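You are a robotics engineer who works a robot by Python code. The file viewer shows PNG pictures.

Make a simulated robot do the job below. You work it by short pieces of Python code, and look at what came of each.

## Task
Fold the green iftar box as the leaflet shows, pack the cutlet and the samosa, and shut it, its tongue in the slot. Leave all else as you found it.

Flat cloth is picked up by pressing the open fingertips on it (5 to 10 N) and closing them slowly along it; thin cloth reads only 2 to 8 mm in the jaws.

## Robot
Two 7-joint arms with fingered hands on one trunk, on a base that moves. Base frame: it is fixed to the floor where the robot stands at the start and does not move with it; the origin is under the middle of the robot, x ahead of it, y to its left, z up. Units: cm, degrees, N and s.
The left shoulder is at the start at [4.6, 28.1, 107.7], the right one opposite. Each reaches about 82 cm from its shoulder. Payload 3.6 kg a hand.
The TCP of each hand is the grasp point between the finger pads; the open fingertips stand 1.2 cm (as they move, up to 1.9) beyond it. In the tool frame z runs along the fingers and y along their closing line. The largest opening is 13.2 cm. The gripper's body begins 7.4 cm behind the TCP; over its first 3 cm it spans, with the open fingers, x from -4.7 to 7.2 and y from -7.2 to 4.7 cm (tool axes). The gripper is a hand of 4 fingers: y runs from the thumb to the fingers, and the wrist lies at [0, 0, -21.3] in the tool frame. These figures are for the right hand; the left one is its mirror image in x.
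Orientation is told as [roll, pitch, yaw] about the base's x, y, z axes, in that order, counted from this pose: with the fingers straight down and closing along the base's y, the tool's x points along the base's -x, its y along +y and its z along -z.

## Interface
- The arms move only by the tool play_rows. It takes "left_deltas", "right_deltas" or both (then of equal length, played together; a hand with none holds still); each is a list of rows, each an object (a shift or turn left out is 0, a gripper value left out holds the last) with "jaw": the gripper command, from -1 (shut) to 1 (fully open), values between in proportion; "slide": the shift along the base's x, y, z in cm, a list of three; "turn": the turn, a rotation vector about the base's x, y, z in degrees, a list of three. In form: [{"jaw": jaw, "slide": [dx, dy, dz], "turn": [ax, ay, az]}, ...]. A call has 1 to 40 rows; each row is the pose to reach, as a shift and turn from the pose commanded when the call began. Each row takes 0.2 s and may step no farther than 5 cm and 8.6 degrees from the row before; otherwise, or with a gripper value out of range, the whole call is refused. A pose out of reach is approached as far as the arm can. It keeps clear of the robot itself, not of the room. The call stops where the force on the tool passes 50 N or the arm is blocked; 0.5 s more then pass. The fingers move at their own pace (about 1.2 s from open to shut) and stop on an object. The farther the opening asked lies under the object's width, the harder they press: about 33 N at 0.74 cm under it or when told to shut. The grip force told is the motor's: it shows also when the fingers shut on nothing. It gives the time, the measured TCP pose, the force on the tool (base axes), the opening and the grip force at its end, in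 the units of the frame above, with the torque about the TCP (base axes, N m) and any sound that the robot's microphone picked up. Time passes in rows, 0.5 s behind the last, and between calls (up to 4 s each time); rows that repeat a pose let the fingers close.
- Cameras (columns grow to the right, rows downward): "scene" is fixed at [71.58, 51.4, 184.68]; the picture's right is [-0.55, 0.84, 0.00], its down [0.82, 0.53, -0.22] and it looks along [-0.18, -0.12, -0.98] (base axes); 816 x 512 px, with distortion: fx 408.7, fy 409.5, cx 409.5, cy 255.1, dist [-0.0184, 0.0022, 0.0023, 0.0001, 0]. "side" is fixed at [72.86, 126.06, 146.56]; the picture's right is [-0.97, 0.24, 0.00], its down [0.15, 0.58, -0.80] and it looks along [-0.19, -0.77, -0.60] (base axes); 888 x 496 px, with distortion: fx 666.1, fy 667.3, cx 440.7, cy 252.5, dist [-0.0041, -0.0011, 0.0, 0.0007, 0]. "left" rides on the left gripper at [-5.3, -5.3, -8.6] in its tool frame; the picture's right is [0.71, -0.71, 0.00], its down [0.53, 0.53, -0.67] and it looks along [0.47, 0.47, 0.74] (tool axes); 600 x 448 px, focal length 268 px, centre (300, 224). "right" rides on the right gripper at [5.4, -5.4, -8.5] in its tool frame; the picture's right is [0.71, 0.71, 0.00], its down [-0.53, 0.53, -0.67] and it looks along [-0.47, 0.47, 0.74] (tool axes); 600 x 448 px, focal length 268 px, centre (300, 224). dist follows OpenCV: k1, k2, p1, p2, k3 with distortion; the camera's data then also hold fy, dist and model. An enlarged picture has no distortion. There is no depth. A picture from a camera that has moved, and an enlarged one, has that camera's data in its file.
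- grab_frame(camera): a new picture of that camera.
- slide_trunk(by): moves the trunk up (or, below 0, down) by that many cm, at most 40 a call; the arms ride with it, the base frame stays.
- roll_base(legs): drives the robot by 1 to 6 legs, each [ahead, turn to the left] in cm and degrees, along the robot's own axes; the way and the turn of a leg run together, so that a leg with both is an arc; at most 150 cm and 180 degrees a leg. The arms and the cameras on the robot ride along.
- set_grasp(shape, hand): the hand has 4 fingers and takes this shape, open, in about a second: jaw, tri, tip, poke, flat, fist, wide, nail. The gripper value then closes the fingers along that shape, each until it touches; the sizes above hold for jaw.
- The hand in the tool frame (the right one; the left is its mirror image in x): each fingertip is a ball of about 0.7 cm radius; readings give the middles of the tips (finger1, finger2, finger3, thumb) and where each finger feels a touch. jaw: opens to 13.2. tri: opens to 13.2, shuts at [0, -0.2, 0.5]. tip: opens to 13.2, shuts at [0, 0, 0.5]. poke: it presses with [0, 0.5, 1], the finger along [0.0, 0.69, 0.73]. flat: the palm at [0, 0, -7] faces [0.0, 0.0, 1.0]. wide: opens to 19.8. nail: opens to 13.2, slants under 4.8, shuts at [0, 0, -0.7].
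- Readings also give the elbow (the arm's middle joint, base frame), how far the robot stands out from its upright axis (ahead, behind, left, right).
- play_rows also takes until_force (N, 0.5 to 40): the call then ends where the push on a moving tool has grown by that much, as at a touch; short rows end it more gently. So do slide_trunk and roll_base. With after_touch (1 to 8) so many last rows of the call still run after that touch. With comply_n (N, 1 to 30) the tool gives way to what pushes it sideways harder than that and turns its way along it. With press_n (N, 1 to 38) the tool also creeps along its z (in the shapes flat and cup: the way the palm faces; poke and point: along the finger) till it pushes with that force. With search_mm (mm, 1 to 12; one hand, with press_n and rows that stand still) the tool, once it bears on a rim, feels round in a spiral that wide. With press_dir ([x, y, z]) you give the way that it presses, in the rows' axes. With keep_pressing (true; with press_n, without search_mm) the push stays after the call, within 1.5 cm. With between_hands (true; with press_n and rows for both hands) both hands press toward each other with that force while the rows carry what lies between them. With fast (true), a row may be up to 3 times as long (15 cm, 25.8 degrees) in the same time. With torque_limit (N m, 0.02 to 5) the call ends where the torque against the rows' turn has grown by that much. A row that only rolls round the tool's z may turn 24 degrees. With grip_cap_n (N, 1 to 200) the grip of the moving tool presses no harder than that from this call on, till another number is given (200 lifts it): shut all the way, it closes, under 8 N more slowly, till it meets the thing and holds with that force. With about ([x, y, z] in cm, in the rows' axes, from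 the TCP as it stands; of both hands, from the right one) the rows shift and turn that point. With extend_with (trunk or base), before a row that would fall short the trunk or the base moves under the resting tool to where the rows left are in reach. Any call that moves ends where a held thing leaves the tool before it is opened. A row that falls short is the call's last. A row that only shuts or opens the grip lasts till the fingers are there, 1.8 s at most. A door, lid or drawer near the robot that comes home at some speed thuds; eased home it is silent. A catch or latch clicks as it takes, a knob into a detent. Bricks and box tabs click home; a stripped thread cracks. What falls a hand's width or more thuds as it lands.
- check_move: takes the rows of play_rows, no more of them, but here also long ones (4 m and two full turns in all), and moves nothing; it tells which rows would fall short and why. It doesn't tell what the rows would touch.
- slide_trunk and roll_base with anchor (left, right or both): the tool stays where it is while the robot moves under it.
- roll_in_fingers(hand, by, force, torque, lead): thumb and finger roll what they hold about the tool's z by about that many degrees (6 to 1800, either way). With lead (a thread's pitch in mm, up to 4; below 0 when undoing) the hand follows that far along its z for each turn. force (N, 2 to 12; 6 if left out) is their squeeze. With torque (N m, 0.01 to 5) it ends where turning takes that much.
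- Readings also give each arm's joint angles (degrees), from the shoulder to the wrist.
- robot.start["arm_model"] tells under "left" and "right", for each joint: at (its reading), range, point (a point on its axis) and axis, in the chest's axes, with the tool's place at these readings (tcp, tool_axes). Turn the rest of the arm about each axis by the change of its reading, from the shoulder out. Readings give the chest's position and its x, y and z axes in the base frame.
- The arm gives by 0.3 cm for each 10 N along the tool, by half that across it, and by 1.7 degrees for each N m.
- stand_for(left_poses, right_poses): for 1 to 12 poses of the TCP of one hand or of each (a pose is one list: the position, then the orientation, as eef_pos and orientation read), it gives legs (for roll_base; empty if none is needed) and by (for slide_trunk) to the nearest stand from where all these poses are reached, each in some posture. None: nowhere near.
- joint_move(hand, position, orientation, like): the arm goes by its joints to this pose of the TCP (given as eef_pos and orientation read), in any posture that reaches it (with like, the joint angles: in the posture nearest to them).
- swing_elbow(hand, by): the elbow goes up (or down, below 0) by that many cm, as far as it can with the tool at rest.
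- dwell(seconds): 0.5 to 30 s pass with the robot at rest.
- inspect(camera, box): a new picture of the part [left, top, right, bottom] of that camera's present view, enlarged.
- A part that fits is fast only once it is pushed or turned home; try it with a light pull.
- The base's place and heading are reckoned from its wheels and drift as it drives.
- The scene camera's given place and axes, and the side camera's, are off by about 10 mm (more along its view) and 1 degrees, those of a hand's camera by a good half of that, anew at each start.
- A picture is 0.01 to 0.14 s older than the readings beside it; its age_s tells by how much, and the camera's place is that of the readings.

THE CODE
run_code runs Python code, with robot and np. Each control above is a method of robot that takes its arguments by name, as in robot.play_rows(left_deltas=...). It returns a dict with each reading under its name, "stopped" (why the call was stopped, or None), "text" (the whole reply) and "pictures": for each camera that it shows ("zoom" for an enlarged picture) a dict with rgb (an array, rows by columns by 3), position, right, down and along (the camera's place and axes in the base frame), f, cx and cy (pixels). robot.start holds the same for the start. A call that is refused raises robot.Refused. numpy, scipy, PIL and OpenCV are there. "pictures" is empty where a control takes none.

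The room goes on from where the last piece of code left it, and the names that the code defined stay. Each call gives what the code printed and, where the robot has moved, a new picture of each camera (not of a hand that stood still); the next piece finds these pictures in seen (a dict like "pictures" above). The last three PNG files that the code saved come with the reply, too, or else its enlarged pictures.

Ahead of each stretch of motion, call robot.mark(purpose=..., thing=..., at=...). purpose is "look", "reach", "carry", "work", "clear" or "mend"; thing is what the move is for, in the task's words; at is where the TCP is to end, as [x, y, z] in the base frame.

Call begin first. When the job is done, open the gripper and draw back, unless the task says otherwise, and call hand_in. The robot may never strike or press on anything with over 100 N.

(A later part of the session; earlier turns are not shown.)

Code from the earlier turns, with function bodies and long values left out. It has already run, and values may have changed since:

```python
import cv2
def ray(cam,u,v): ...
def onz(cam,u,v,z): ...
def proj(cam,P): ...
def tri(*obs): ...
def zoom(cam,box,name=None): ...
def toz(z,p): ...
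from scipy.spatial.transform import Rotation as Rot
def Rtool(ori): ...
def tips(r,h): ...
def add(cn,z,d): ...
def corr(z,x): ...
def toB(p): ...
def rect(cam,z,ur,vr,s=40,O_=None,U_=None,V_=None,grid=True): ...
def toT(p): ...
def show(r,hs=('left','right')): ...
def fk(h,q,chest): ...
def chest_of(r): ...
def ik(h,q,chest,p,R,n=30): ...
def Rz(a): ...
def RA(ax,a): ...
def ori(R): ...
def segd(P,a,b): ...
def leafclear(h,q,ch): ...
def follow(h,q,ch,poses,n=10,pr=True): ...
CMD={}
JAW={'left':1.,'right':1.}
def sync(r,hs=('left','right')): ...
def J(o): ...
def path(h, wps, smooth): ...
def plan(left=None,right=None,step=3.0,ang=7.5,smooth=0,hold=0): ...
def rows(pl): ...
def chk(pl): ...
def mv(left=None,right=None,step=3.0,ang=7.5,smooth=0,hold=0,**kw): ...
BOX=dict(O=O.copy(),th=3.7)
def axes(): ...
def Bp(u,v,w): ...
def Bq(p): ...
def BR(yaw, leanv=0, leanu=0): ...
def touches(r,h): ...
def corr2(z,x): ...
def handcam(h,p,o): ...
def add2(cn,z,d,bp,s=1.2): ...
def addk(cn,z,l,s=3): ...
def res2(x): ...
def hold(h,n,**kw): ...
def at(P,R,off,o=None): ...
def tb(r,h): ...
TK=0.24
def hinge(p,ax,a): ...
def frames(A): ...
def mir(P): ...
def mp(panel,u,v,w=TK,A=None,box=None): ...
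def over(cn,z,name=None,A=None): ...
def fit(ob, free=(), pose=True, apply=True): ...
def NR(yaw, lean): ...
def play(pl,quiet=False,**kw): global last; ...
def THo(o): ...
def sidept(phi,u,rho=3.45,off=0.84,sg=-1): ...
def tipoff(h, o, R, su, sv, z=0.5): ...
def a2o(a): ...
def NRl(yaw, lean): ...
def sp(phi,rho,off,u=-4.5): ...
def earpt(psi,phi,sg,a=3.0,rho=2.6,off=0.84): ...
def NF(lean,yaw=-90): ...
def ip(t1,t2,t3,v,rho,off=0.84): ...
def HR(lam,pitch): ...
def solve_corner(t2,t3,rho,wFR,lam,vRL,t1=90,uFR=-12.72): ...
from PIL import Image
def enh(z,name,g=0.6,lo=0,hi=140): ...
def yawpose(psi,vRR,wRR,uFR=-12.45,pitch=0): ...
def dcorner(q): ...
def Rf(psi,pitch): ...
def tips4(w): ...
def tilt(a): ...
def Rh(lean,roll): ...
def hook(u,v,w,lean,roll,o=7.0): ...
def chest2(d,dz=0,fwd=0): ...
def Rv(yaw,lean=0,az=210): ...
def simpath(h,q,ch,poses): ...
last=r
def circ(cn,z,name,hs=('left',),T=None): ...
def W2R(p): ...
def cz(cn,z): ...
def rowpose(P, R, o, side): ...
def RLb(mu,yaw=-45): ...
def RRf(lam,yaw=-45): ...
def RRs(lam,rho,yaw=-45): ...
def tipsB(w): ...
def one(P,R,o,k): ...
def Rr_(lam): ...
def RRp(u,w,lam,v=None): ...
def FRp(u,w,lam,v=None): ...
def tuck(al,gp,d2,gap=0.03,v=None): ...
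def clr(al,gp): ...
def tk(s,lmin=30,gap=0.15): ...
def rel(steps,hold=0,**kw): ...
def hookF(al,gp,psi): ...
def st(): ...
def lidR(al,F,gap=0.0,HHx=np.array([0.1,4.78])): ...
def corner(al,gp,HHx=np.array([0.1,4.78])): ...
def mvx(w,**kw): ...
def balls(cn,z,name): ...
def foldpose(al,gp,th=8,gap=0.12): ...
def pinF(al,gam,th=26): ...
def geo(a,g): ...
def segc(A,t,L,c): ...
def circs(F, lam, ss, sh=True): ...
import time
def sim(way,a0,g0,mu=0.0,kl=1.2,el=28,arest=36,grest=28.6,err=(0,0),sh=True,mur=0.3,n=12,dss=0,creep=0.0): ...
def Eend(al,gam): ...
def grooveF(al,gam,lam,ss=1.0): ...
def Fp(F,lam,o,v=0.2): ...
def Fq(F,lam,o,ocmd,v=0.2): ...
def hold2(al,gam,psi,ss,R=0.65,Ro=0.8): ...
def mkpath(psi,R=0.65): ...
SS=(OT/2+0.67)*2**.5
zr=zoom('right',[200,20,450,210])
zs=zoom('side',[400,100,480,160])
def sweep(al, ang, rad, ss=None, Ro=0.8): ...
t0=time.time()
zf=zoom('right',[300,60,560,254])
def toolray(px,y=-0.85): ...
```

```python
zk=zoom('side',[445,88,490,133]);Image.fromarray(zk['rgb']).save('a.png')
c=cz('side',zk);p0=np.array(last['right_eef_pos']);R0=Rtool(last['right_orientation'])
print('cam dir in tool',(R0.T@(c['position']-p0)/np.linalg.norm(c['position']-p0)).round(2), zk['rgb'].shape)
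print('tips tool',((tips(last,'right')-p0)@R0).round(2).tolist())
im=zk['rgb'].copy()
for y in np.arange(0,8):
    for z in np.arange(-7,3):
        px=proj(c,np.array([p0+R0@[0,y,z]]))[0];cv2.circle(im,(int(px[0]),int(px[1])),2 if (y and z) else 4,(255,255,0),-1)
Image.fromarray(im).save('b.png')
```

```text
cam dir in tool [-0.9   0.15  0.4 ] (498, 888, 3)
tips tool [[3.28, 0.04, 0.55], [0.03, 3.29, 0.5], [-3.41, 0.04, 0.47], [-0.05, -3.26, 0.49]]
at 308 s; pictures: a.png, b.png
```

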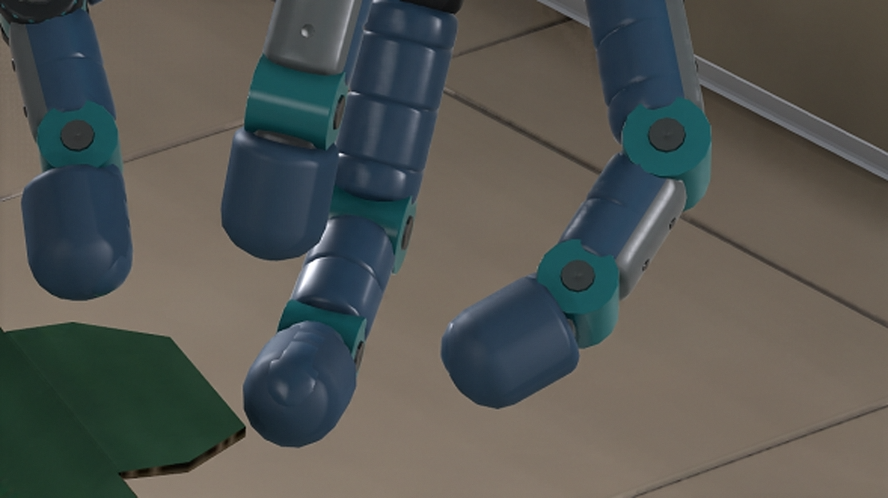

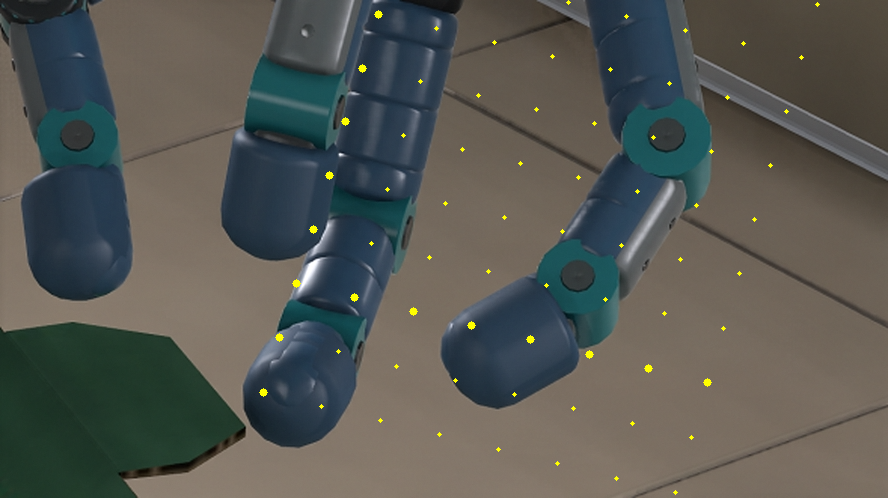

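```python
def cam(gp):
    # lid angle at which the tongue's underside just touches the front rim
    for al in np.arange(20,-0.1,-0.05):
        T,t=geo(np.radians(al),np.radians(al+gp))
        if segc(T,t,2.46,(-11.93,4.54))[2]<0.24 or segc(T,t,2.46,(-11.85,4.58))[2]<0.2: return al
    return 0
print([(g,round(cam(g),1)) for g in(30,40,45,50,55,60,63,66,69,72,75)])
def wallclr(x):
    return min(segc((-12.05,4.66),(0,-1),4,c)[2]-r for c,r in circs(x[:2],x[2],x[3])[::2])
HYP=[(1.5,True,0),(10,True,0),(10,False,0),(1.5,False,0.3),(10,True,0.6)]
def trial(w,a0,errs,g0=43):
    for K,sh,mu in HYP:
        print('  K',K,'sh',sh,'mu',mu,[(lambda o:(o[0][-1],o[2][0]))(sim(w,a0,g0,mu,kl=1.0,el=45,arest=39.5,grest=43,sh=sh,K=K,n=6,err=np.array(e))) for e in errs])
t0=time.time()
for rad in(2.75,2.85,2.95):
    w=[sweep(a,an,rad) for a,an in[(5.5,15),(5.5,27),(7,38),(9.5,46),(13,52),(16,57),(17.5,63)]]
    print(rad,np.round(w,2).tolist(),[round(wallclr(x),2) for x in w])
    trial(w,5.5,[(0,0),(0,.15),(0,-.15),(.15,0),(-.15,0)]);print(round(time.time()-t0))
```

```text
[(30, np.float64(2.2)), (40, np.float64(3.3)), (45, np.float64(4.1)), (50, np.float64(5.0)), (55, np.float64(6.3)), (60, np.float64(8.2)), (63, np.float64(9.9)), (66, np.float64(11.1)), (69, np.float64(11.4)), (72, np.float64(11.5)), (75, np.float64(11.0))]
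2.75 [[-13.84, 5.17, 16.21, 4.77], [-13.63, 4.64, 23.05, 4.77], [-13.31, 4.49, 28.16, 4.77], [-12.98, 4.71, 30.55, 4.77], [-12.63, 5.21, 30.69, 4.77], [-12.28, 5.66, 30.03, 4.77], [-11.95, 5.81, 29.97, 4.77]] [1.16, 0.88, 0.56, 0.24, 0.1, 0.27, 0.27]
  K 1.5 sh True mu 0 [((3, 44), np.float64(-13.18)), ((4, 44), np.float64(-13.17)), ((3, 41), np.float64(-13.24)), ((3, 39), np.float64(-13.28)), ((17, 43), np.float64(-13.03))]
  K 10 sh True mu 0 [((3, 40), np.float64(-13.28)), ((4, 44), np.float64(-13.17)), ((2, 35), np.float64(-13.4)), ((2, 34), np.float64(-13.41)), ((4, 45), np.float64(-13.15))]
  K 10 sh False mu 0 [((3, 40), np.float64(-13.28)), ((4, 44), np.float64(-13.17)), ((2, 34), np.float64(-13.42)), ((2, 34), np.float64(-13.42)), ((4, 45), np.float64(-13.15))]
  K 1.5 sh False mu 0.3 [((3, 44), np.float64(-13.16)), ((17, 92), np.float64(-11.42)), ((3, 44), np.float64(-13.18)), ((3, 40), np.float64(-13.26)), ((16, 89), np.float64(-11.55))]
  K 10 sh True mu 0.6 [((16, 96), np.float64(-11.22)), ((17, 96), np.float64(-11.22)), ((15, 97), np.float64(-11.22)), ((15, 100), np.float64(-11.06)), ((16, 93), np.float64(-11.37))]
10
2.85 [[-13.93, 5.15, 16.67, 4.77], [-13.72, 4.59, 23.79, 4.77], [-13.39, 4.43, 29.21, 4.77], [-13.05, 4.64, 31.85, 4.77], [-12.69, 5.14, 32.22, 4.77], [-12.34, 5.58, 31.71, 4.77], [-11.99, 5.72, 31.76, 4.77]] [1.24, 0.97, 0.64, 0.3, 0.1, 0.22, 0.18]
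  K 1.5 sh True mu 0 [((18, 43), np.float64(-13.02)), ((18, 43), np.float64(-12.98)), ((3, 42), np.float64(-13.22)), ((2, 39), np.float64(-13.3)), ((17, 43), np.float64(-13.03))]
  K 10 sh True mu 0 [((3, 38), np.float64(-13.31)), ((18, 95), np.float64(-11.25)), ((2, 35), np.float64(-13.39)), ((2, 33), np.float64(-13.44)), ((17, 92), np.float64(-11.39))]
  K 10 sh False mu 0 [((3, 38), np.float64(-13.33)), ((18, 95), np.float64(-11.25)), ((2, 33), np.float64(-13.45)), ((2, 32), np.float64(-13.46)), ((17, 92), np.float64(-11.39))]
  K 1.5 sh False mu 0.3 [((16, 91), np.float64(-11.44)), ((17, 91), np.float64(-11.43)), ((15, 91), np.float64(-11.44)), ((3, 41), np.float64(-13.26)), ((16, 88), np.float64(-11.57))]
  K 10 sh True mu 0.6 [((16, 96), np.float64(-11.25)), ((17, 95), np.float64(-11.25)), ((15, 96), np.float64(-11.25)), ((15, 99), np.float64(-11.1)), ((16, 92), np.float64(-11.39))]
24
2.95 [[-14.03, 5.12, 17.12, 4.77], [-13.81, 4.54, 24.53, 4.77], [-13.47, 4.37, 30.27, 4.77], [-13.12, 4.56, 33.19, 4.77], [-12.75, 5.06, 33.79, 4.77], [-12.39, 5.5, 33.45, 4.77], [-12.04, 5.63, 33.61, 4.77]] [1.33, 1.06, 0.72, 0.37, 0.11, 0.18, 0.1]
  K 1.5 sh True mu 0 [((18, 43), np.float64(-13.02)), ((18, 43), np.float64(-12.98)), ((17, 43), np.float64(-13.06)), ((18, 43), np.float64(-13.01)), ((17, 43), np.float64(-13.03))]
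  K 10 sh True mu 0 [((18, 93), np.float64(-11.32)), ((18, 92), np.float64(-11.35)), ((17, 94), np.float64(-11.3)), ((2, 32), np.float64(-13.46)), ((17, 90), np.float64(-11.47))]
  K 10 sh False mu 0 [((18, 93), np.float64(-11.32)), ((18, 92), np.float64(-11.35)), ((17, 94), np.float64(-11.3)), ((2, 30), np.float64(-13.49)), ((17, 90), np.float64(-11.47))]
  K 1.5 sh False mu 0.3 [((16, 91), np.float64(-11.46)), ((18, 43), np.float64(-12.98)), ((15, 91), np.float64(-11.46)), ((16, 94), np.float64(-11.32)), ((17, 43), np.float64(-13.03))]
  K 10 sh True mu 0.6 [((16, 95), np.float64(-11.28)), ((17, 95), np.float64(-11.27)), ((15, 95), np.float64(-11.28)), ((16, 98), np.float64(-11.13)), ((16, 91), np.float64(-11.43))]
40
at 308 s; pictures: none, as the robot has not moved
```

```python
def gF(al,gam,lam,ss=0.8,R=0.7):
    l=np.radians(lam);e=np.array([np.cos(l),np.sin(l)]);ax=np.array([np.sin(l),-np.cos(l)]);E=Eend(al,gam);gp=gam-al
    fl=np.degrees(np.arcsin(ss/2/R))
    if gp<=lam-fl: return E-np.sqrt(R**2-ss**2/4)*ax-ss/2*e
    ps=np.arccos(1-ss*np.sin(np.radians(max(lam-gp,0)))/R);g=np.radians(gp)
    return E+R*(np.cos(ps)*np.array([-np.sin(g),np.cos(g)])+np.sin(ps)*np.array([-np.cos(g),-np.sin(g)]))
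t0=time.time()
for lend in(70,78,85):
    seq=[(39.5,43,54),(40,60,56),(34,72,62),(27,80,0.7*lend+0.3*62),(21,87,lend),(17.5,92,lend)]
    w=[(*gF(a,g,l),l,0.8) for a,g,l in seq];w=[(w[0][0]-0.5,w[0][1]+0.3,54,0.8)]+w
    print(lend,np.round(w,2).tolist(),[round(wallclr(x),2) for x in w[-2:]])
    trial(w,39.5,[(0,0),(0,.15),(0,-.15),(.15,0),(-.15,0)]);print(round(time.time()-t0))
    chk(plan(right=[Fq(x[:2],x[2],0.0,0.06,0.3) for x in w],step=1,ang=6))
```

```text
70 [[-12.24, 12.31, 54.0, 0.8], [-11.74, 12.01, 54.0, 0.8], [-11.53, 11.38, 56.0, 0.8], [-11.89, 9.68, 62.0, 0.8], [-12.14, 7.98, 67.6, 0.8], [-12.16, 6.69, 70.0, 0.8], [-12.03, 6.08, 70.0, 0.8]] [0.9, 0.27]
  K 1.5 sh True mu 0 [((4, 45), np.float64(-13.13)), ((4, 46), np.float64(-13.14)), ((3, 45), np.float64(-13.14)), ((3, 45), np.float64(-13.13)), ((4, 46), np.float64(-13.12))]
  K 10 sh True mu 0 [((3, 44), np.float64(-13.18)), ((4, 46), np.float64(-13.11)), ((3, 41), np.float64(-13.25)), ((3, 39), np.float64(-13.3)), ((4, 46), np.float64(-13.12))]
  K 10 sh False mu 0 [((5, 46), np.float64(-13.13)), ((6, 46), np.float64(-13.13)), ((4, 46), np.float64(-13.13)), ((4, 47), np.float64(-13.09)), ((5, 45), np.float64(-13.16))]
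  K 1.5 sh False mu 0.3 [((20, 92), np.float64(-11.31)), ((21, 92), np.float64(-11.32)), ((19, 93), np.float64(-11.31)), ((20, 96), np.float64(-11.15)), ((20, 89), np.float64(-11.48))]
  K 10 sh True mu 0.6 [((20, 100), np.float64(-11.01)), ((20, 98), np.float64(-11.05)), ((20, 101), np.float64(-10.96)), ((20, 105), np.float64(-10.77)), ((20, 95), np.float64(-11.2))]
16
rows 10 every row is in reach
right fingertips at the last pose, as now bent (base frame): [[43.6, 13.6, 81.9], [40.6, 17.0, 82.9], [42.2, 17.2, 87.4], [45.2, 13.8, 86.3]]
right model q [ 17.   2. -78.  87. -36. -24. -68.] elb [ 15. -25.  94.] leaf [71.6 44.4 30.3] err 0.0
78 [[-12.24, 12.31, 54.0, 0.8], [-11.74, 12.01, 54.0, 0.8], [-11.53, 11.38, 56.0, 0.8], [-11.89, 9.68, 62.0, 0.8], [-12.12, 7.88, 73.2, 0.8], [-12.14, 6.49, 78.0, 0.8], [-12.05, 5.82, 78.0, 0.8]] [0.65, -0.02]
  K 1.5 sh True mu 0 [((19, 93), np.float64(-11.34)), ((19, 92), np.float64(-11.34)), ((18, 93), np.float64(-11.33)), ((31, 59), np.float64(-11.83)), ((18, 89), np.float64(-11.51))]
  K 10 sh True mu 0 [((21, 97), np.float64(-11.09)), ((18, 94), np.float64(-11.26)), ((25, 89), np.float64(-11.28)), ((40, 53), np.float64(-11.09)), ((18, 91), np.float64(-11.43))]
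  K 10 sh False mu 0 [((18, 95), np.float64(-11.27)), ((19, 94), np.float64(-11.27)), ((19, 96), np.float64(-11.18)), ((40, 52), np.float64(-11.1)), ((18, 91), np.float64(-11.44))]
  K 1.5 sh False mu 0.3 [((19, 91), np.float64(-11.4)), ((20, 90), np.float64(-11.41)), ((18, 91), np.float64(-11.4)), ((19, 94), np.float64(-11.24)), ((19, 87), np.float64(-11.56))]
  K 10 sh True mu 0.6 [((19, 96), np.float64(-11.19)), ((19, 95), np.float64(-11.23)), ((19, 97), np.float64(-11.14)), ((19, 100), np.float64(-11.0)), ((19, 92), np.float64(-11.35))]
35
rows 10 every row is in reach
right fingertips at the last pose, as now bent (base frame): [[43.9, 13.6, 81.8], [40.8, 17.0, 82.3], [41.7, 17.2, 87.0], [44.9, 13.7, 86.3]]
right model q [  6.  -1. -70.  82. -56. -10. -66.] elb [ 10. -22.  93.] leaf [69.9 43.9 30.3] err 0.0
85 [[-12.24, 12.31, 54.0, 0.8], [-11.74, 12.01, 54.0, 0.8], [-11.53, 11.38, 56.0, 0.8], [-11.89, 9.68, 62.0, 0.8], [-12.1, 7.81, 78.1, 0.8], [-12.09, 6.36, 85.0, 0.8], [-12.0, 5.63, 85.0, 0.8]] [0.48, -0.26]
  K 1.5 sh True mu 0 [((18, 92), np.float64(-11.36)), ((19, 92), np.float64(-11.37)), ((18, 93), np.float64(-11.35)), ((24, 89), np.float64(-11.31)), ((18, 88), np.float64(-11.53))]
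  K 10 sh True mu 0 [((18, 95), np.float64(-11.27)), ((19, 94), np.float64(-11.28)), ((17, 95), np.float64(-11.25)), ((40, 52), np.float64(-11.1)), ((18, 91), np.float64(-11.44))]
  K 10 sh False mu 0 [((18, 95), np.float64(-11.27)), ((19, 94), np.float64(-11.28)), ((17, 95), np.float64(-11.26)), ((40, 52), np.float64(-11.1)), ((18, 91), np.float64(-11.44))]
  K 1.5 sh False mu 0.3 [((19, 91), np.float64(-11.42)), ((19, 90), np.float64(-11.42)), ((18, 91), np.float64(-11.42)), ((19, 94), np.float64(-11.26)), ((18, 87), np.float64(-11.57))]
  K 10 sh True mu 0.6 [((18, 95), np.float64(-11.24)), ((19, 94), np.float64(-11.27)), ((19, 96), np.float64(-11.19)), ((18, 99), np.float64(-11.07)), ((19, 92), np.float64(-11.38))]
51
rows 11 every row is in reach
right fingertips at the last pose, as now bent (base frame): [[44.2, 13.7, 81.7], [41.0, 17.1, 81.9], [41.4, 17.1, 86.6], [44.6, 13.7, 86.3]]
right model q [-11. -11. -52.  76. -71.  13. -78.] elb [  4. -15.  94.] leaf [65.7 43.4 30.3] err 0.01
at 308 s; pictures: scene, side
```

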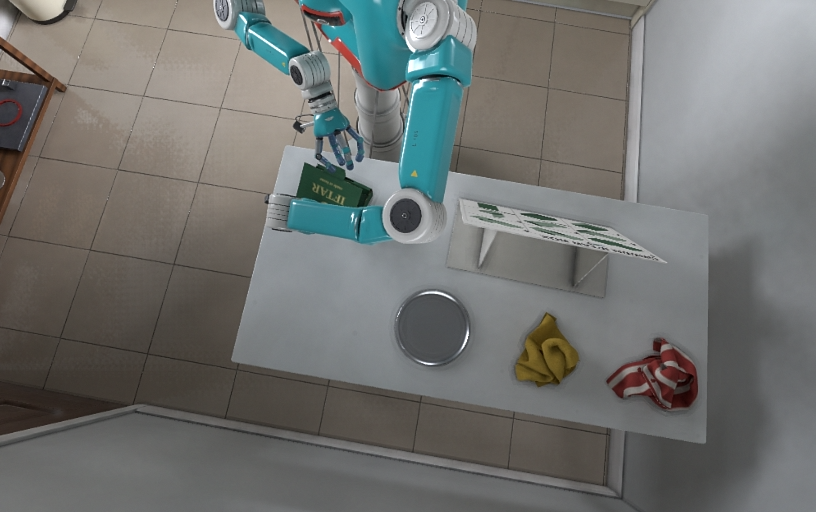

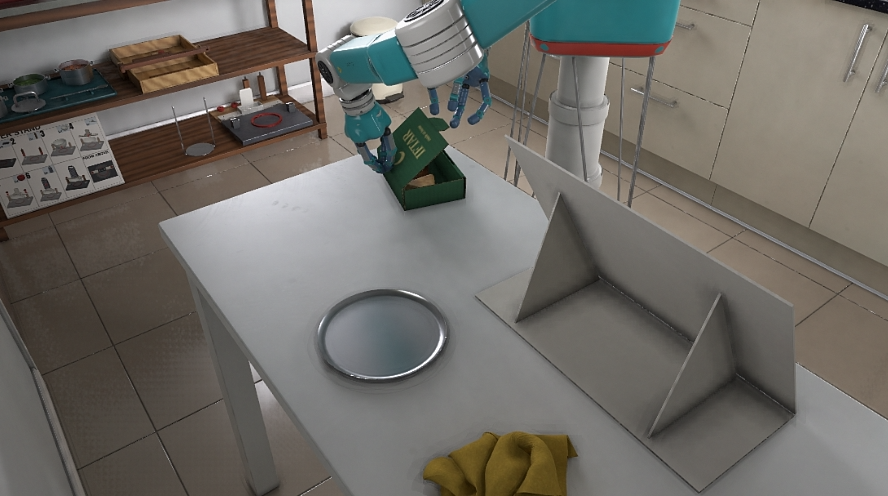

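```python
seq=[(39.5,43,54),(40,60,56),(34,72,62),(27,80,70),(22,86,75),(19,89.5,75.5)]
w=[(*gF(a,g,l),l,0.8) for a,g,l in seq];w=[(w[0][0]-0.6,w[0][1]+0.35,54,0.8)]+w
print(np.round(w,2).tolist(),[round(wallclr(x),2) for x in w[-2:]])
trial(w,39.5,[(0,0),(0,.15),(0,-.15),(.15,0),(-.15,0)])
def Fs_(x,v=0.3):  # shut cluster: the nose stands 0.55 off the axis
    p,R,_=Fp(x[:2],x[2],-0.24,v);return (p,R,0.06)
WA=[Fp((-12.75,12.0),48,2.2,0.3),Fs_((w[0][0]-0.15,w[0][1]+0.08,53))]
WB=[Fs_(x) for x in w]
pl1=plan(right=WA,step=0.6,ang=3.5);c0=CMD['right'];j0=JAW['right'];CMD['right']=WA[-1][:2];JAW['right']=pl1['right'][-1][2]
pl2=plan(right=WB[:3],step=0.22,ang=3);CMD['right']=WB[2][:2];pl3=plan(right=WB[3:],step=0.36,ang=3);CMD['right']=c0;JAW['right']=j0
pl={'right':pl1['right']+pl2['right']+pl3['right']};print([len(x['right']) for x in(pl1,pl2,pl3)]);chk(pl)
```

```text
[[-12.34, 12.36, 54.0, 0.8], [-11.74, 12.01, 54.0, 0.8], [-11.53, 11.38, 56.0, 0.8], [-11.89, 9.68, 62.0, 0.8], [-12.14, 7.94, 70.0, 0.8], [-12.15, 6.75, 75.0, 0.8], [-12.12, 6.15, 75.5, 0.8]] [0.93, 0.33]
  K 1.5 sh True mu 0 [((20, 90), np.float64(-11.41)), ((20, 90), np.float64(-11.42)), ((19, 91), np.float64(-11.4)), ((20, 94), np.float64(-11.23)), ((19, 86), np.float64(-11.59))]
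  K 10 sh True mu 0 [((19, 92), np.float64(-11.34)), ((20, 92), np.float64(-11.34)), ((16, 92), np.float64(-11.4)), ((34, 70), np.float64(-11.39)), ((19, 88), np.float64(-11.51))]
  K 10 sh False mu 0 [((19, 92), np.float64(-11.34)), ((20, 92), np.float64(-11.35)), ((18, 93), np.float64(-11.34)), ((23, 97), np.float64(-11.02)), ((19, 88), np.float64(-11.51))]
  K 1.5 sh False mu 0.3 [((20, 89), np.float64(-11.46)), ((21, 88), np.float64(-11.47)), ((20, 89), np.float64(-11.46)), ((21, 92), np.float64(-11.3)), ((20, 85), np.float64(-11.61))]
  K 10 sh True mu 0.6 [((20, 93), np.float64(-11.27)), ((20, 92), np.float64(-11.31)), ((20, 95), np.float64(-11.2)), ((20, 98), np.float64(-11.08)), ((21, 90), np.float64(-11.41))]
[5, 7, 16]
rows 28 every row is in reach
right fingertips at the last pose, as now bent (base frame): [[43.8, 13.5, 82.0], [40.7, 17.0, 82.7], [41.8, 17.1, 87.3], [44.9, 13.6, 86.5]]
right model q [ 10.   1. -74.  85. -48. -16. -67.] elb [ 12. -23.  94.] leaf [70.7 44.1 30. ] err 0.0
at 308 s; pictures: scene, side
```

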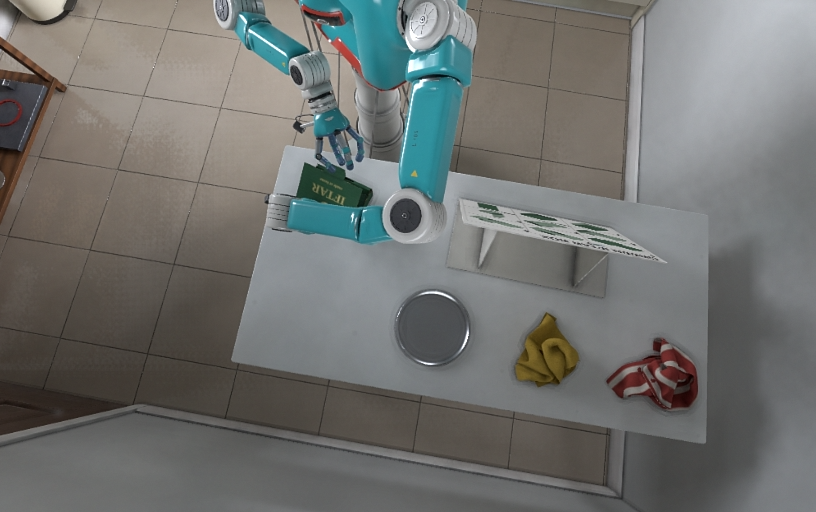

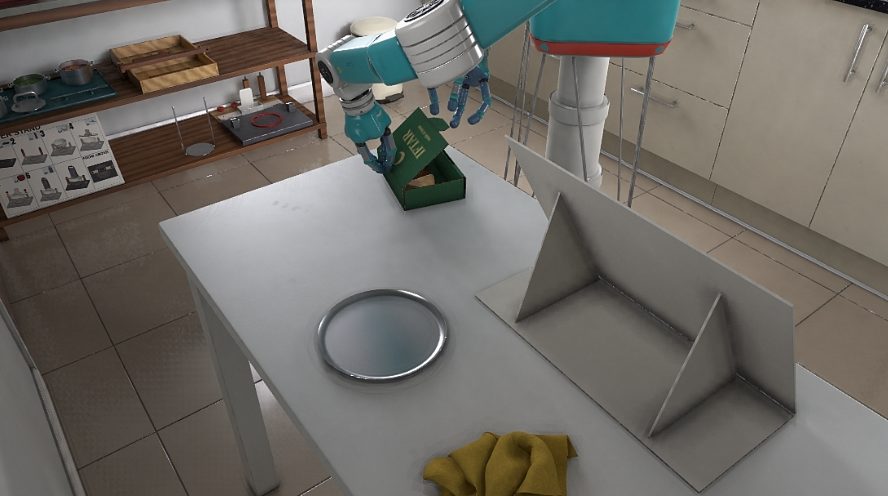

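```python
seq=[(39.5,43,54),(40,60,56),(34,71,62),(27,78.5,70),(22,84,74.5),(18.7,87.3,75)]
w=[(*gF(a,g,l),l,0.8) for a,g,l in seq];w=[(w[0][0]-0.6,w[0][1]+0.35,54,0.8)]+w
print(np.round(w[-1],2),round(wallclr(w[-1]),2))
WB=[Fs_(x) for x in w]
pl1=plan(right=WA,step=0.6,ang=3.5);c0=CMD['right'];j0=JAW['right'];CMD['right']=WA[-1][:2];JAW['right']=pl1['right'][-1][2]
pl2=plan(right=WB[:3],step=0.2,ang=3);CMD['right']=WB[2][:2];pl3=plan(right=WB[3:],step=0.36,ang=3);CMD['right']=c0;JAW['right']=j0
pl={'right':pl1['right']+pl2['right']+pl3['right']}
robot.mark(purpose='work',thing='tongue of the iftar box',at=[float(x) for x in WB[-1][0]])
r=play(pl,until_force=14)
if r['stopped'] is None: CMD['right']=pl['right'][-1][:2]
print('cmd tcp',Bq(CMD['right'][0]).round(2),r['left_wrist_force'])
zr=zoom('right',[200,40,420,204]); Image.fromarray(np.clip((zr['rgb']/255.)**0.7*255,0,255).astype(np.uint8)).save('a.png')
zs=zoom('side',[400,130,480,190]); Image.fromarray(np.clip((zs['rgb']/255.)**0.7*255,0,255).astype(np.uint8)).save('b.png')
zc=zoom('scene',[300,150,380,205]); Image.fromarray(np.clip((zc['rgb']/255.)**0.7*255,0,255).astype(np.uint8)).save('c.png')
```

```text
[-12.21   6.11  75.     0.8 ] 0.32
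t 314.4 stopped None {}
  right tcp [-12.79   0.32   6.68] [-69.7, -52.6, 117.6] F [-0.6, -0.3, 1.1] w 0.01 gf 9.2 tips [[-12.17, 0.22, 5.91], [-12.67, 1.01, 6.17], [-12.37, 1.11, 7.07], [-12.25, 0.29, 6.87]] touch [[-11.71, 0.53, 6.04], None, None, None]
cmd tcp [-12.72   0.32   6.65] [2.0, 0.8, 6.1]
at 314 s; pictures: scene, right, side, a.png, b.png, c.png
```

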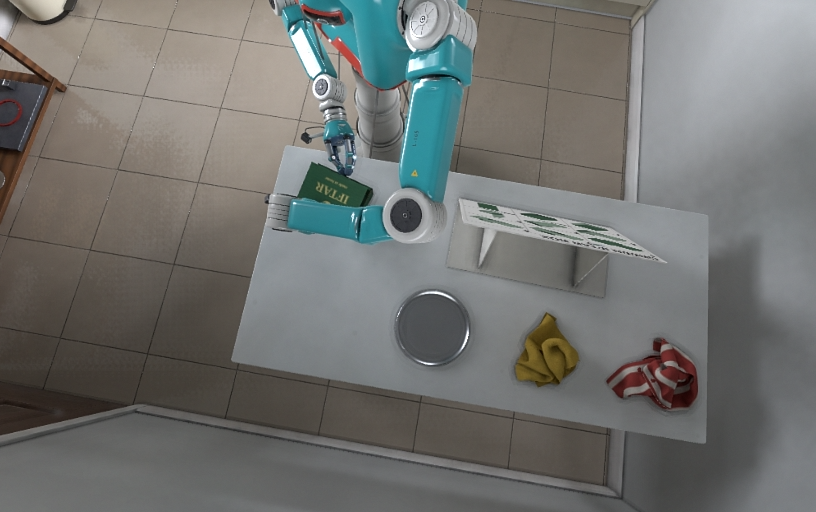

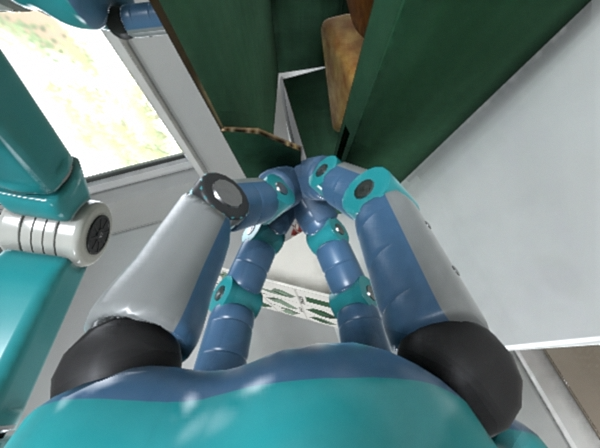

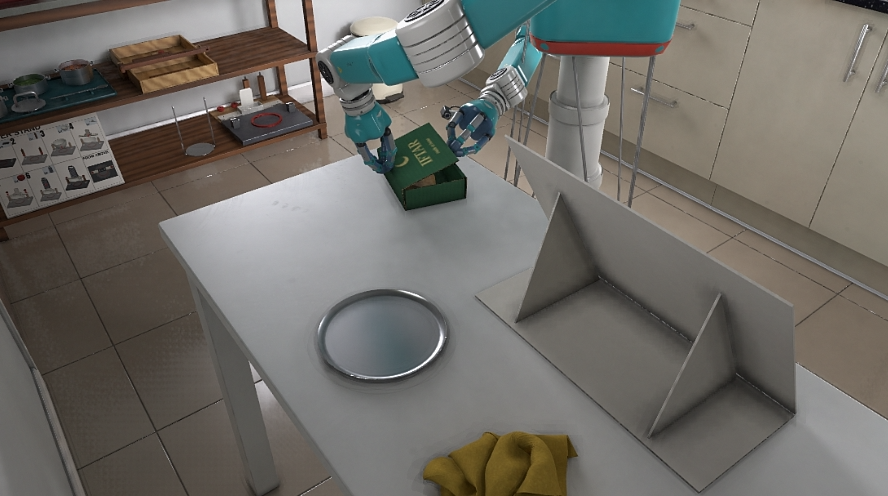

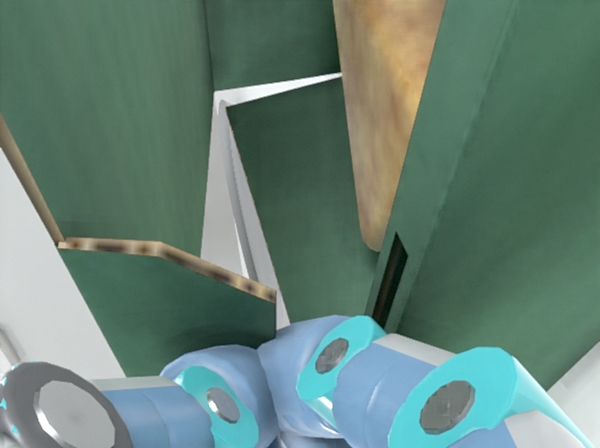

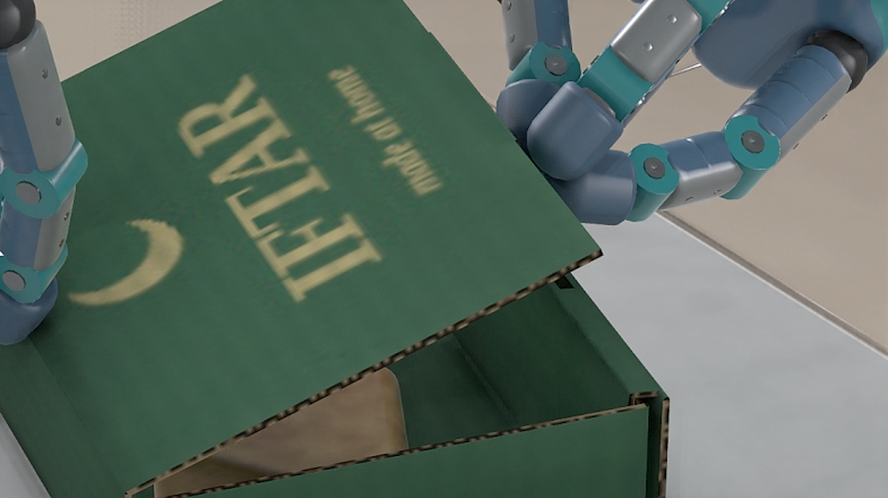

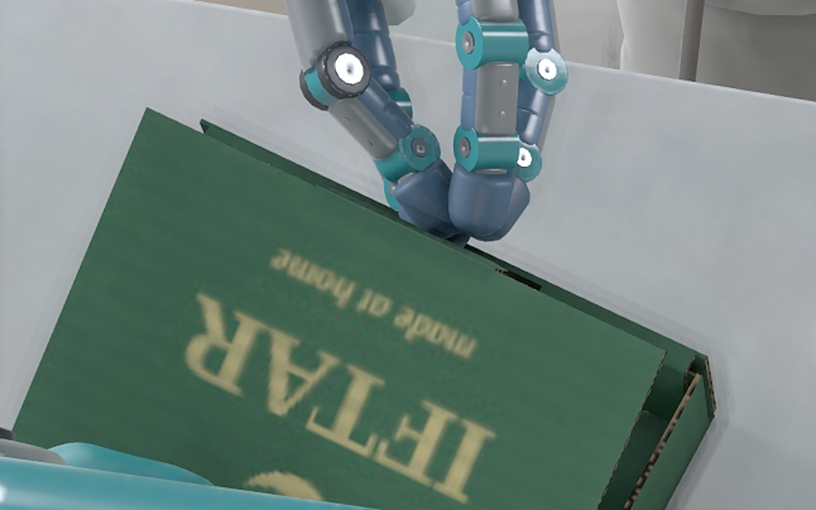

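```python
def gam_(z,name,g=0.6): Image.fromarray(np.clip((z['rgb']/255.)**g*255,0,255).astype(np.uint8)).save(name)
zs3=zoom('side',[395,165,475,215]);gam_(zs3,'a.png')
zr3=zoom('right',[270,90,380,172]);gam_(zr3,'b.png')
zl=robot.grab_frame(camera='left')['pictures']['left'];gam_(zl,'c.png',0.8)
print(Bq(tips(last,'left')).round(2).tolist())
```

```text
[[1.78, -0.52, 5.09], [1.9, 0.3, 5.17], [1.05, 0.23, 5.24], [1.16, -0.41, 5.47]]
at 314 s; pictures: a.png, b.png, c.png
```

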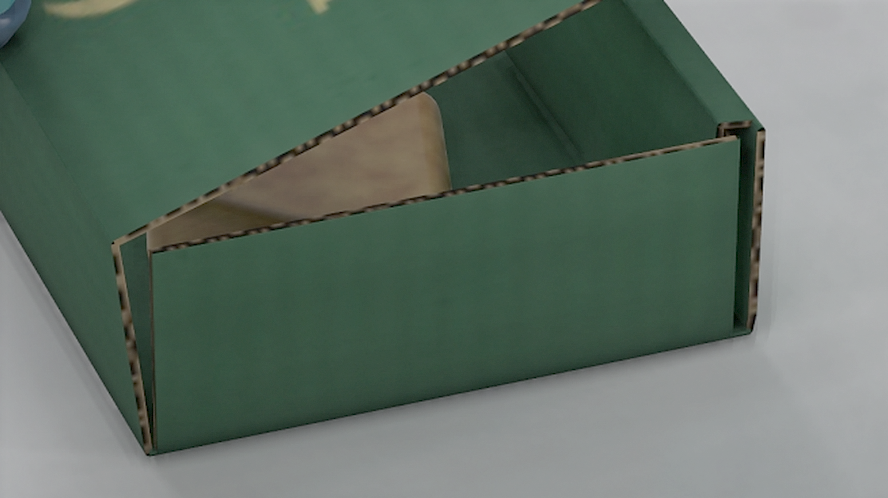

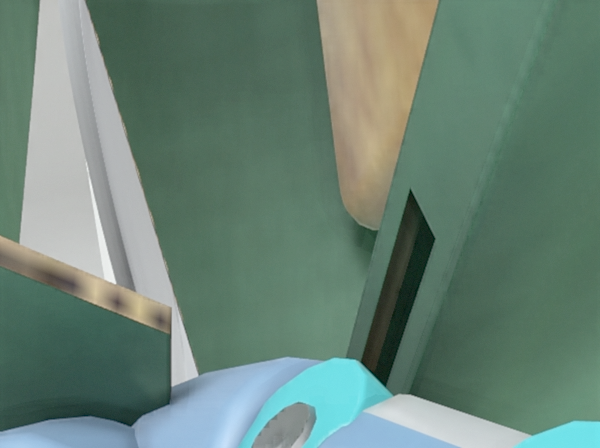

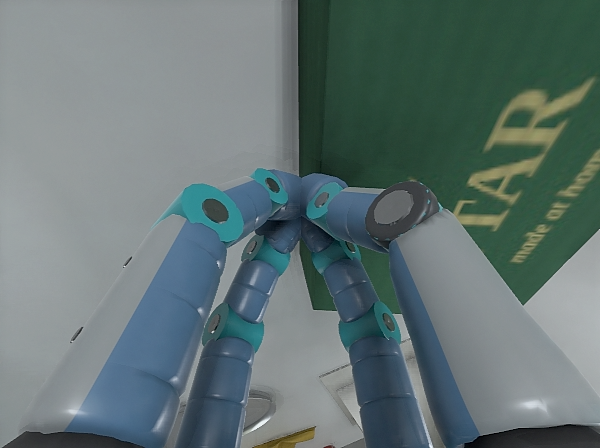

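```python
OBS=[('side',zs3,{('sL',-0.04,12.49,0):(151,252),('sL',-11.46,12.49,0):(738,139),('f',-16.24,8.2,TK/2):(761,130),('f',-11.85,8.2,TK/2):(752,329),('b',4.73,8.1,TK/2):(115,245),('b',0.1,8.1,TK/2):(149,453)}),
 ('scene',zc,{('f',-16.24,-8.2,0):(201,119),('f',-16.24,8.2,0):(708,356),('l',16.33,-8.1,0):(147,107),('l',16.33,8.1,0):(665,350),('st',-16.39,3,0):(542,286)}),
 ('right',zr3,{('st',-16.39,-3,0):(435,239),('st',-16.76,-3,0):(411,188),('g',18.91,-1.81,TK/2):(171,321)}),
 ('right',zr,{('g',16.33,-2.81,TK/2):(61,245),('g',17.52,-2.81,TK/2):(162,248),('g',18.91,-1.81,TK/2):(276,296),('sL',-0.04,12.49,TK):(227,108),('b',4.73,8.1,TK):(215,91)}),
 ('side',zs,{('l',16.33,8.1,TK/2):(601,255)})]
Bold=dict(BOX);fit(OBS,free=('b','l','g','f','sL'));U,V=axes()[:2]
H0=tuple(Bq(mp('l',4.73,0,TK/2))[[0,2]]);print('H0',np.round(H0,2));st()
print('slot',Bq(mp('st',-16.39,0,0)).round(2),Bq(mp('st',-16.76,0,0)).round(2),'tips',Bq(tips(last,'right')).round(2).tolist())
over('right',zr,'a.png');over('right',zr3,'b.png');over('scene',zc,'c.png');
```

```text
pose [54.77 16.22] 6.48 {'b': 83.6, 'l': 77.6, 'g': 90.3, 'f': 89.3, 'sL': 87.7} res [ 0.04  0.01  0.05 -0.01 -0.02  0.04 -0.    0.08 -0.02 -0.01  0.01 -0.01
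  0.   -0.01 -0.07 -0.02 -0.07  0.03 -0.07  0.03 -0.08  0.   -0.08  0.07
 -0.09  0.05 -0.01 -0.02  0.04  0.03 -0.    0.05 -0.   -0.   -0.17 -0.02
 -0.11  0.08  0.03 -0.02]
H0 [0.62 4.75]
al 18.8 gp 71.5 gam 90.3 T [-10.36  -0.     8.49] tip [-11.18   0.     6.04] F [-11.91   0.07   5.91] along 0.35 norm 0.53 psi 33.0
slot [-11.74  -0.     4.66] [-11.38  -0.     4.69] tips [[-11.91, 0.07, 5.91], [-12.43, 0.86, 6.17], [-12.13, 0.96, 7.07], [-11.99, 0.14, 6.87]]
at 314 s; pictures: a.png, b.png, c.png
```

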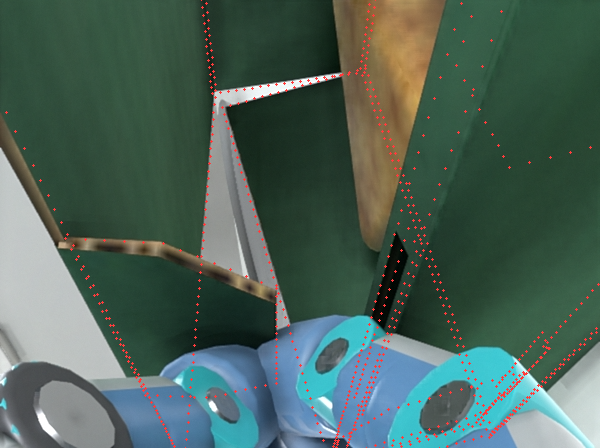

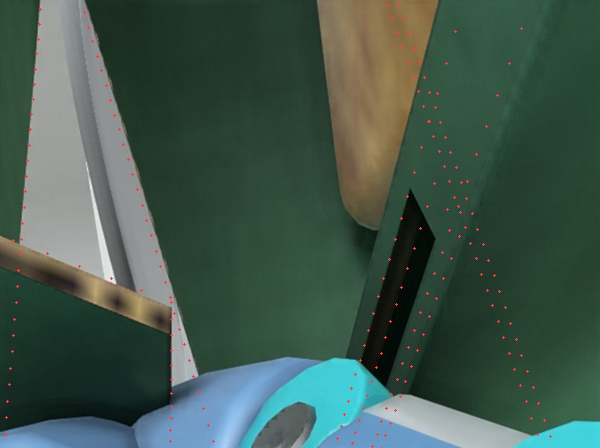

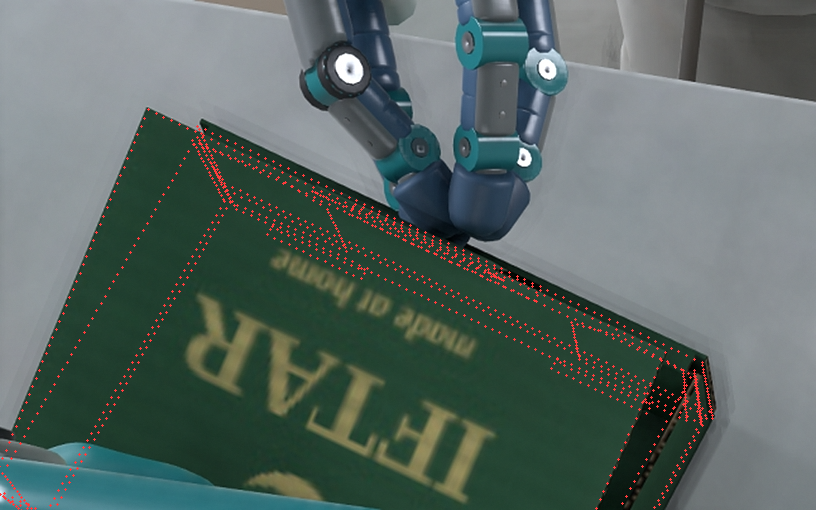

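```python
H0_now=H0;Hup=(0.1,4.78)
def pin2(al,gp,lam,H,R=0.635,th0=-14.5):
    C,tp,t,n,T=corner(al,gp,np.array(H));th=th0+(75-lam);psi=90-gp-th
    if psi>=0: return C+R*np.array([-np.cos(np.radians(th)),np.sin(np.radians(th))])
    return C+R*n+R*np.radians(psi)*t
print(pin2(18.8,71.5,75,H0_now).round(2))
OT=5.0;SS=(OT/2+0.67)*2**.5
back=[(19.3,63,68,0.4),(20.5,54,60,0.75),(22,45,52,1.0),(23,37,45,1.0)]
Hs_=[np.array(H0_now)*(1-f)+np.array(Hup)*f for *_,f in back]
Fb=[pin2(a,g,l,H) for (a,g,l,_),H in zip(back,Hs_)];print(np.round(Fb,2).tolist())
fold=[(23,37,45),(22,48,43),(20,60,41),(18,70,39),(16.5,77,37)]
Ff=[pin2(a,g,l,Hup) for a,g,l in fold];print(np.round(Ff,2).tolist())
H0=Hup
w=[(*Fb[-1],45,0.96),(*Fb[-1],45,SS)]+[(*F,l,SS) for F,(a,g,l) in zip(Ff[1:],fold[1:])]
for K,mu in[(3,0.15),(3,0.25),(3,0.4),(10,0.25),(10,0.6)]:
    print(K,mu,[sim(w,23,60,mu,kl=kl,el=45,arest=37,grest=43,sh=False,K=K,n=6,err=np.array(e))[0][-1] for e,kl in[((0,0),1),((0,0),.7),((0,0),1.3),((.06,.1),1),((-.04,-.06),1)]])
print([round(lidR(a,F,0,np.array(Hup))[0],1) for F,(a,g,l) in zip(Ff,fold)],wallclr(w[-1]))
H0=H0_now
```

```text
[-11.91   5.92]
[[-12.45, 6.27], [-12.88, 6.82], [-13.19, 7.48], [-13.32, 8.03]]
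[[-13.32, 8.03], [-13.08, 7.48], [-12.79, 6.79], [-12.52, 6.21], [-12.31, 5.84]]
3 0.15 [(4, 45), (4, 44), (15, 91), (4, 44), (4, 45)]
3 0.25 [(16, 92), (16, 92), (16, 92), (16, 93), (16, 91)]
3 0.4 [(16, 92), (16, 92), (16, 92), (16, 93), (16, 91)]
10 0.25 [(16, 94), (16, 94), (16, 94), (16, 95), (16, 93)]
10 0.6 [(16, 94), (16, 94), (37, 88), (16, 95), (37, 88)]
[np.float64(20.9), np.float64(25.1), np.float64(28.8), np.float64(31.0), np.float64(32.0)] 0.39226222052060444
at 314 s; pictures: none, as the robot has not moved
```

```python
back=[(19.8,63,69,0.35),(21.5,53,62,0.7),(24,44,54,1.0),(26.5,35.5,47,1.0)]
Hs_=[np.array(H0_now)*(1-f)+np.array(Hup)*f for *_,f in back]
Fb=[pin2(a,g,l,H) for (a,g,l,_),H in zip(back,Hs_)];Fn=pin2(18.8,71.5,75,H0_now)
pR,RR0=CMD['right'];offS=np.array([0.6,0,0.5]);N0=pR+RR0@offS
WR=[]
for F,(a,g,l,_) in zip(Fb,back):
    R=RA(-V,l-75)@RR0;WR.append((N0+(F[0]-Fn[0])*U+np.array([0,0,F[1]-Fn[1]])-R@offS,R,None))
pL,RL0=CMD['left'];WL=[(pL-0.56*f*U+np.array([0,0,-0.02*f]),RL0,None) for *_,f in back]
print('check lam',np.degrees(Rot.from_matrix(WR[-1][1]@Rr_(47).T).magnitude()).round(2),np.round(Fb,2).tolist())
plr=plan(right=WR,step=0.3,ang=3)['right'];n=len(plr)
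# the left hand's share follows the right's progress
prog=[np.degrees(Rot.from_matrix(x[1]@RR0.T).magnitude()) for x in plr]
fs=np.interp(prog,[0,6,13,21,28],[0,0.35,0.7,1,1])
pll=[(pL-0.56*f*U+np.array([0,0,-0.02*f]),RL0,JAW['left']) for f in fs]
pl={'left':pll,'right':plr};print(n,fs.round(2),JAW)
robot.mark(purpose='work',thing='back wall and tongue of the iftar box',at=[float(x) for x in WR[-1][0]])
r=play(pl)
if r['stopped'] is None: CMD['right']=plr[-1][:2]
print('cmd tcp',Bq(CMD['right'][0]).round(2))
zr=zoom('right',[200,40,420,204]); gam_(zr,'a.png',0.7)
zs3=zoom('side',[395,165,475,215]);gam_(zs3,'b.png')
zs=zoom('side',[400,115,480,175]); gam_(zs,'c.png',0.7)
```

```text
check lam 0.59 [[-12.38, 6.35], [-12.82, 7.02], [-13.07, 7.86], [-13.07, 8.7]]
11 [0.16 0.32 0.46 0.58 0.71 0.81 0.9  1.   1.   1.   1.  ] {'left': np.float64(-1.0), 'right': np.float64(-0.990909090909091)}
t 317.5 stopped None {}
  left tcp [ 1.33 -0.31  5.81] [-11.7, 11.0, -39.5] F [1.1, 0.3, 5.2] w 0.0 gf 20.2 tips [[1.52, -0.71, 5.13], [1.64, 0.1, 5.21], [0.79, 0.03, 5.28], [0.91, -0.61, 5.51]] touch []
  right tcp [-13.32   0.09   9.54] [-22.7, -53.6, 79.2] F [-1.3, 0.7, 1.0] w 0.01 gf 9.3 tips [[-13.15, 0.05, 8.61], [-13.46, 0.79, 9.03], [-12.77, 0.88, 9.7], [-12.75, 0.07, 9.46]] touch [[-12.73, 0.37, 8.61], None, None, None]
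cmd tcp [-13.3    0.17   9.6 ]
at 318 s; pictures: scene, right, left, side, a.png, b.png, c.png
```

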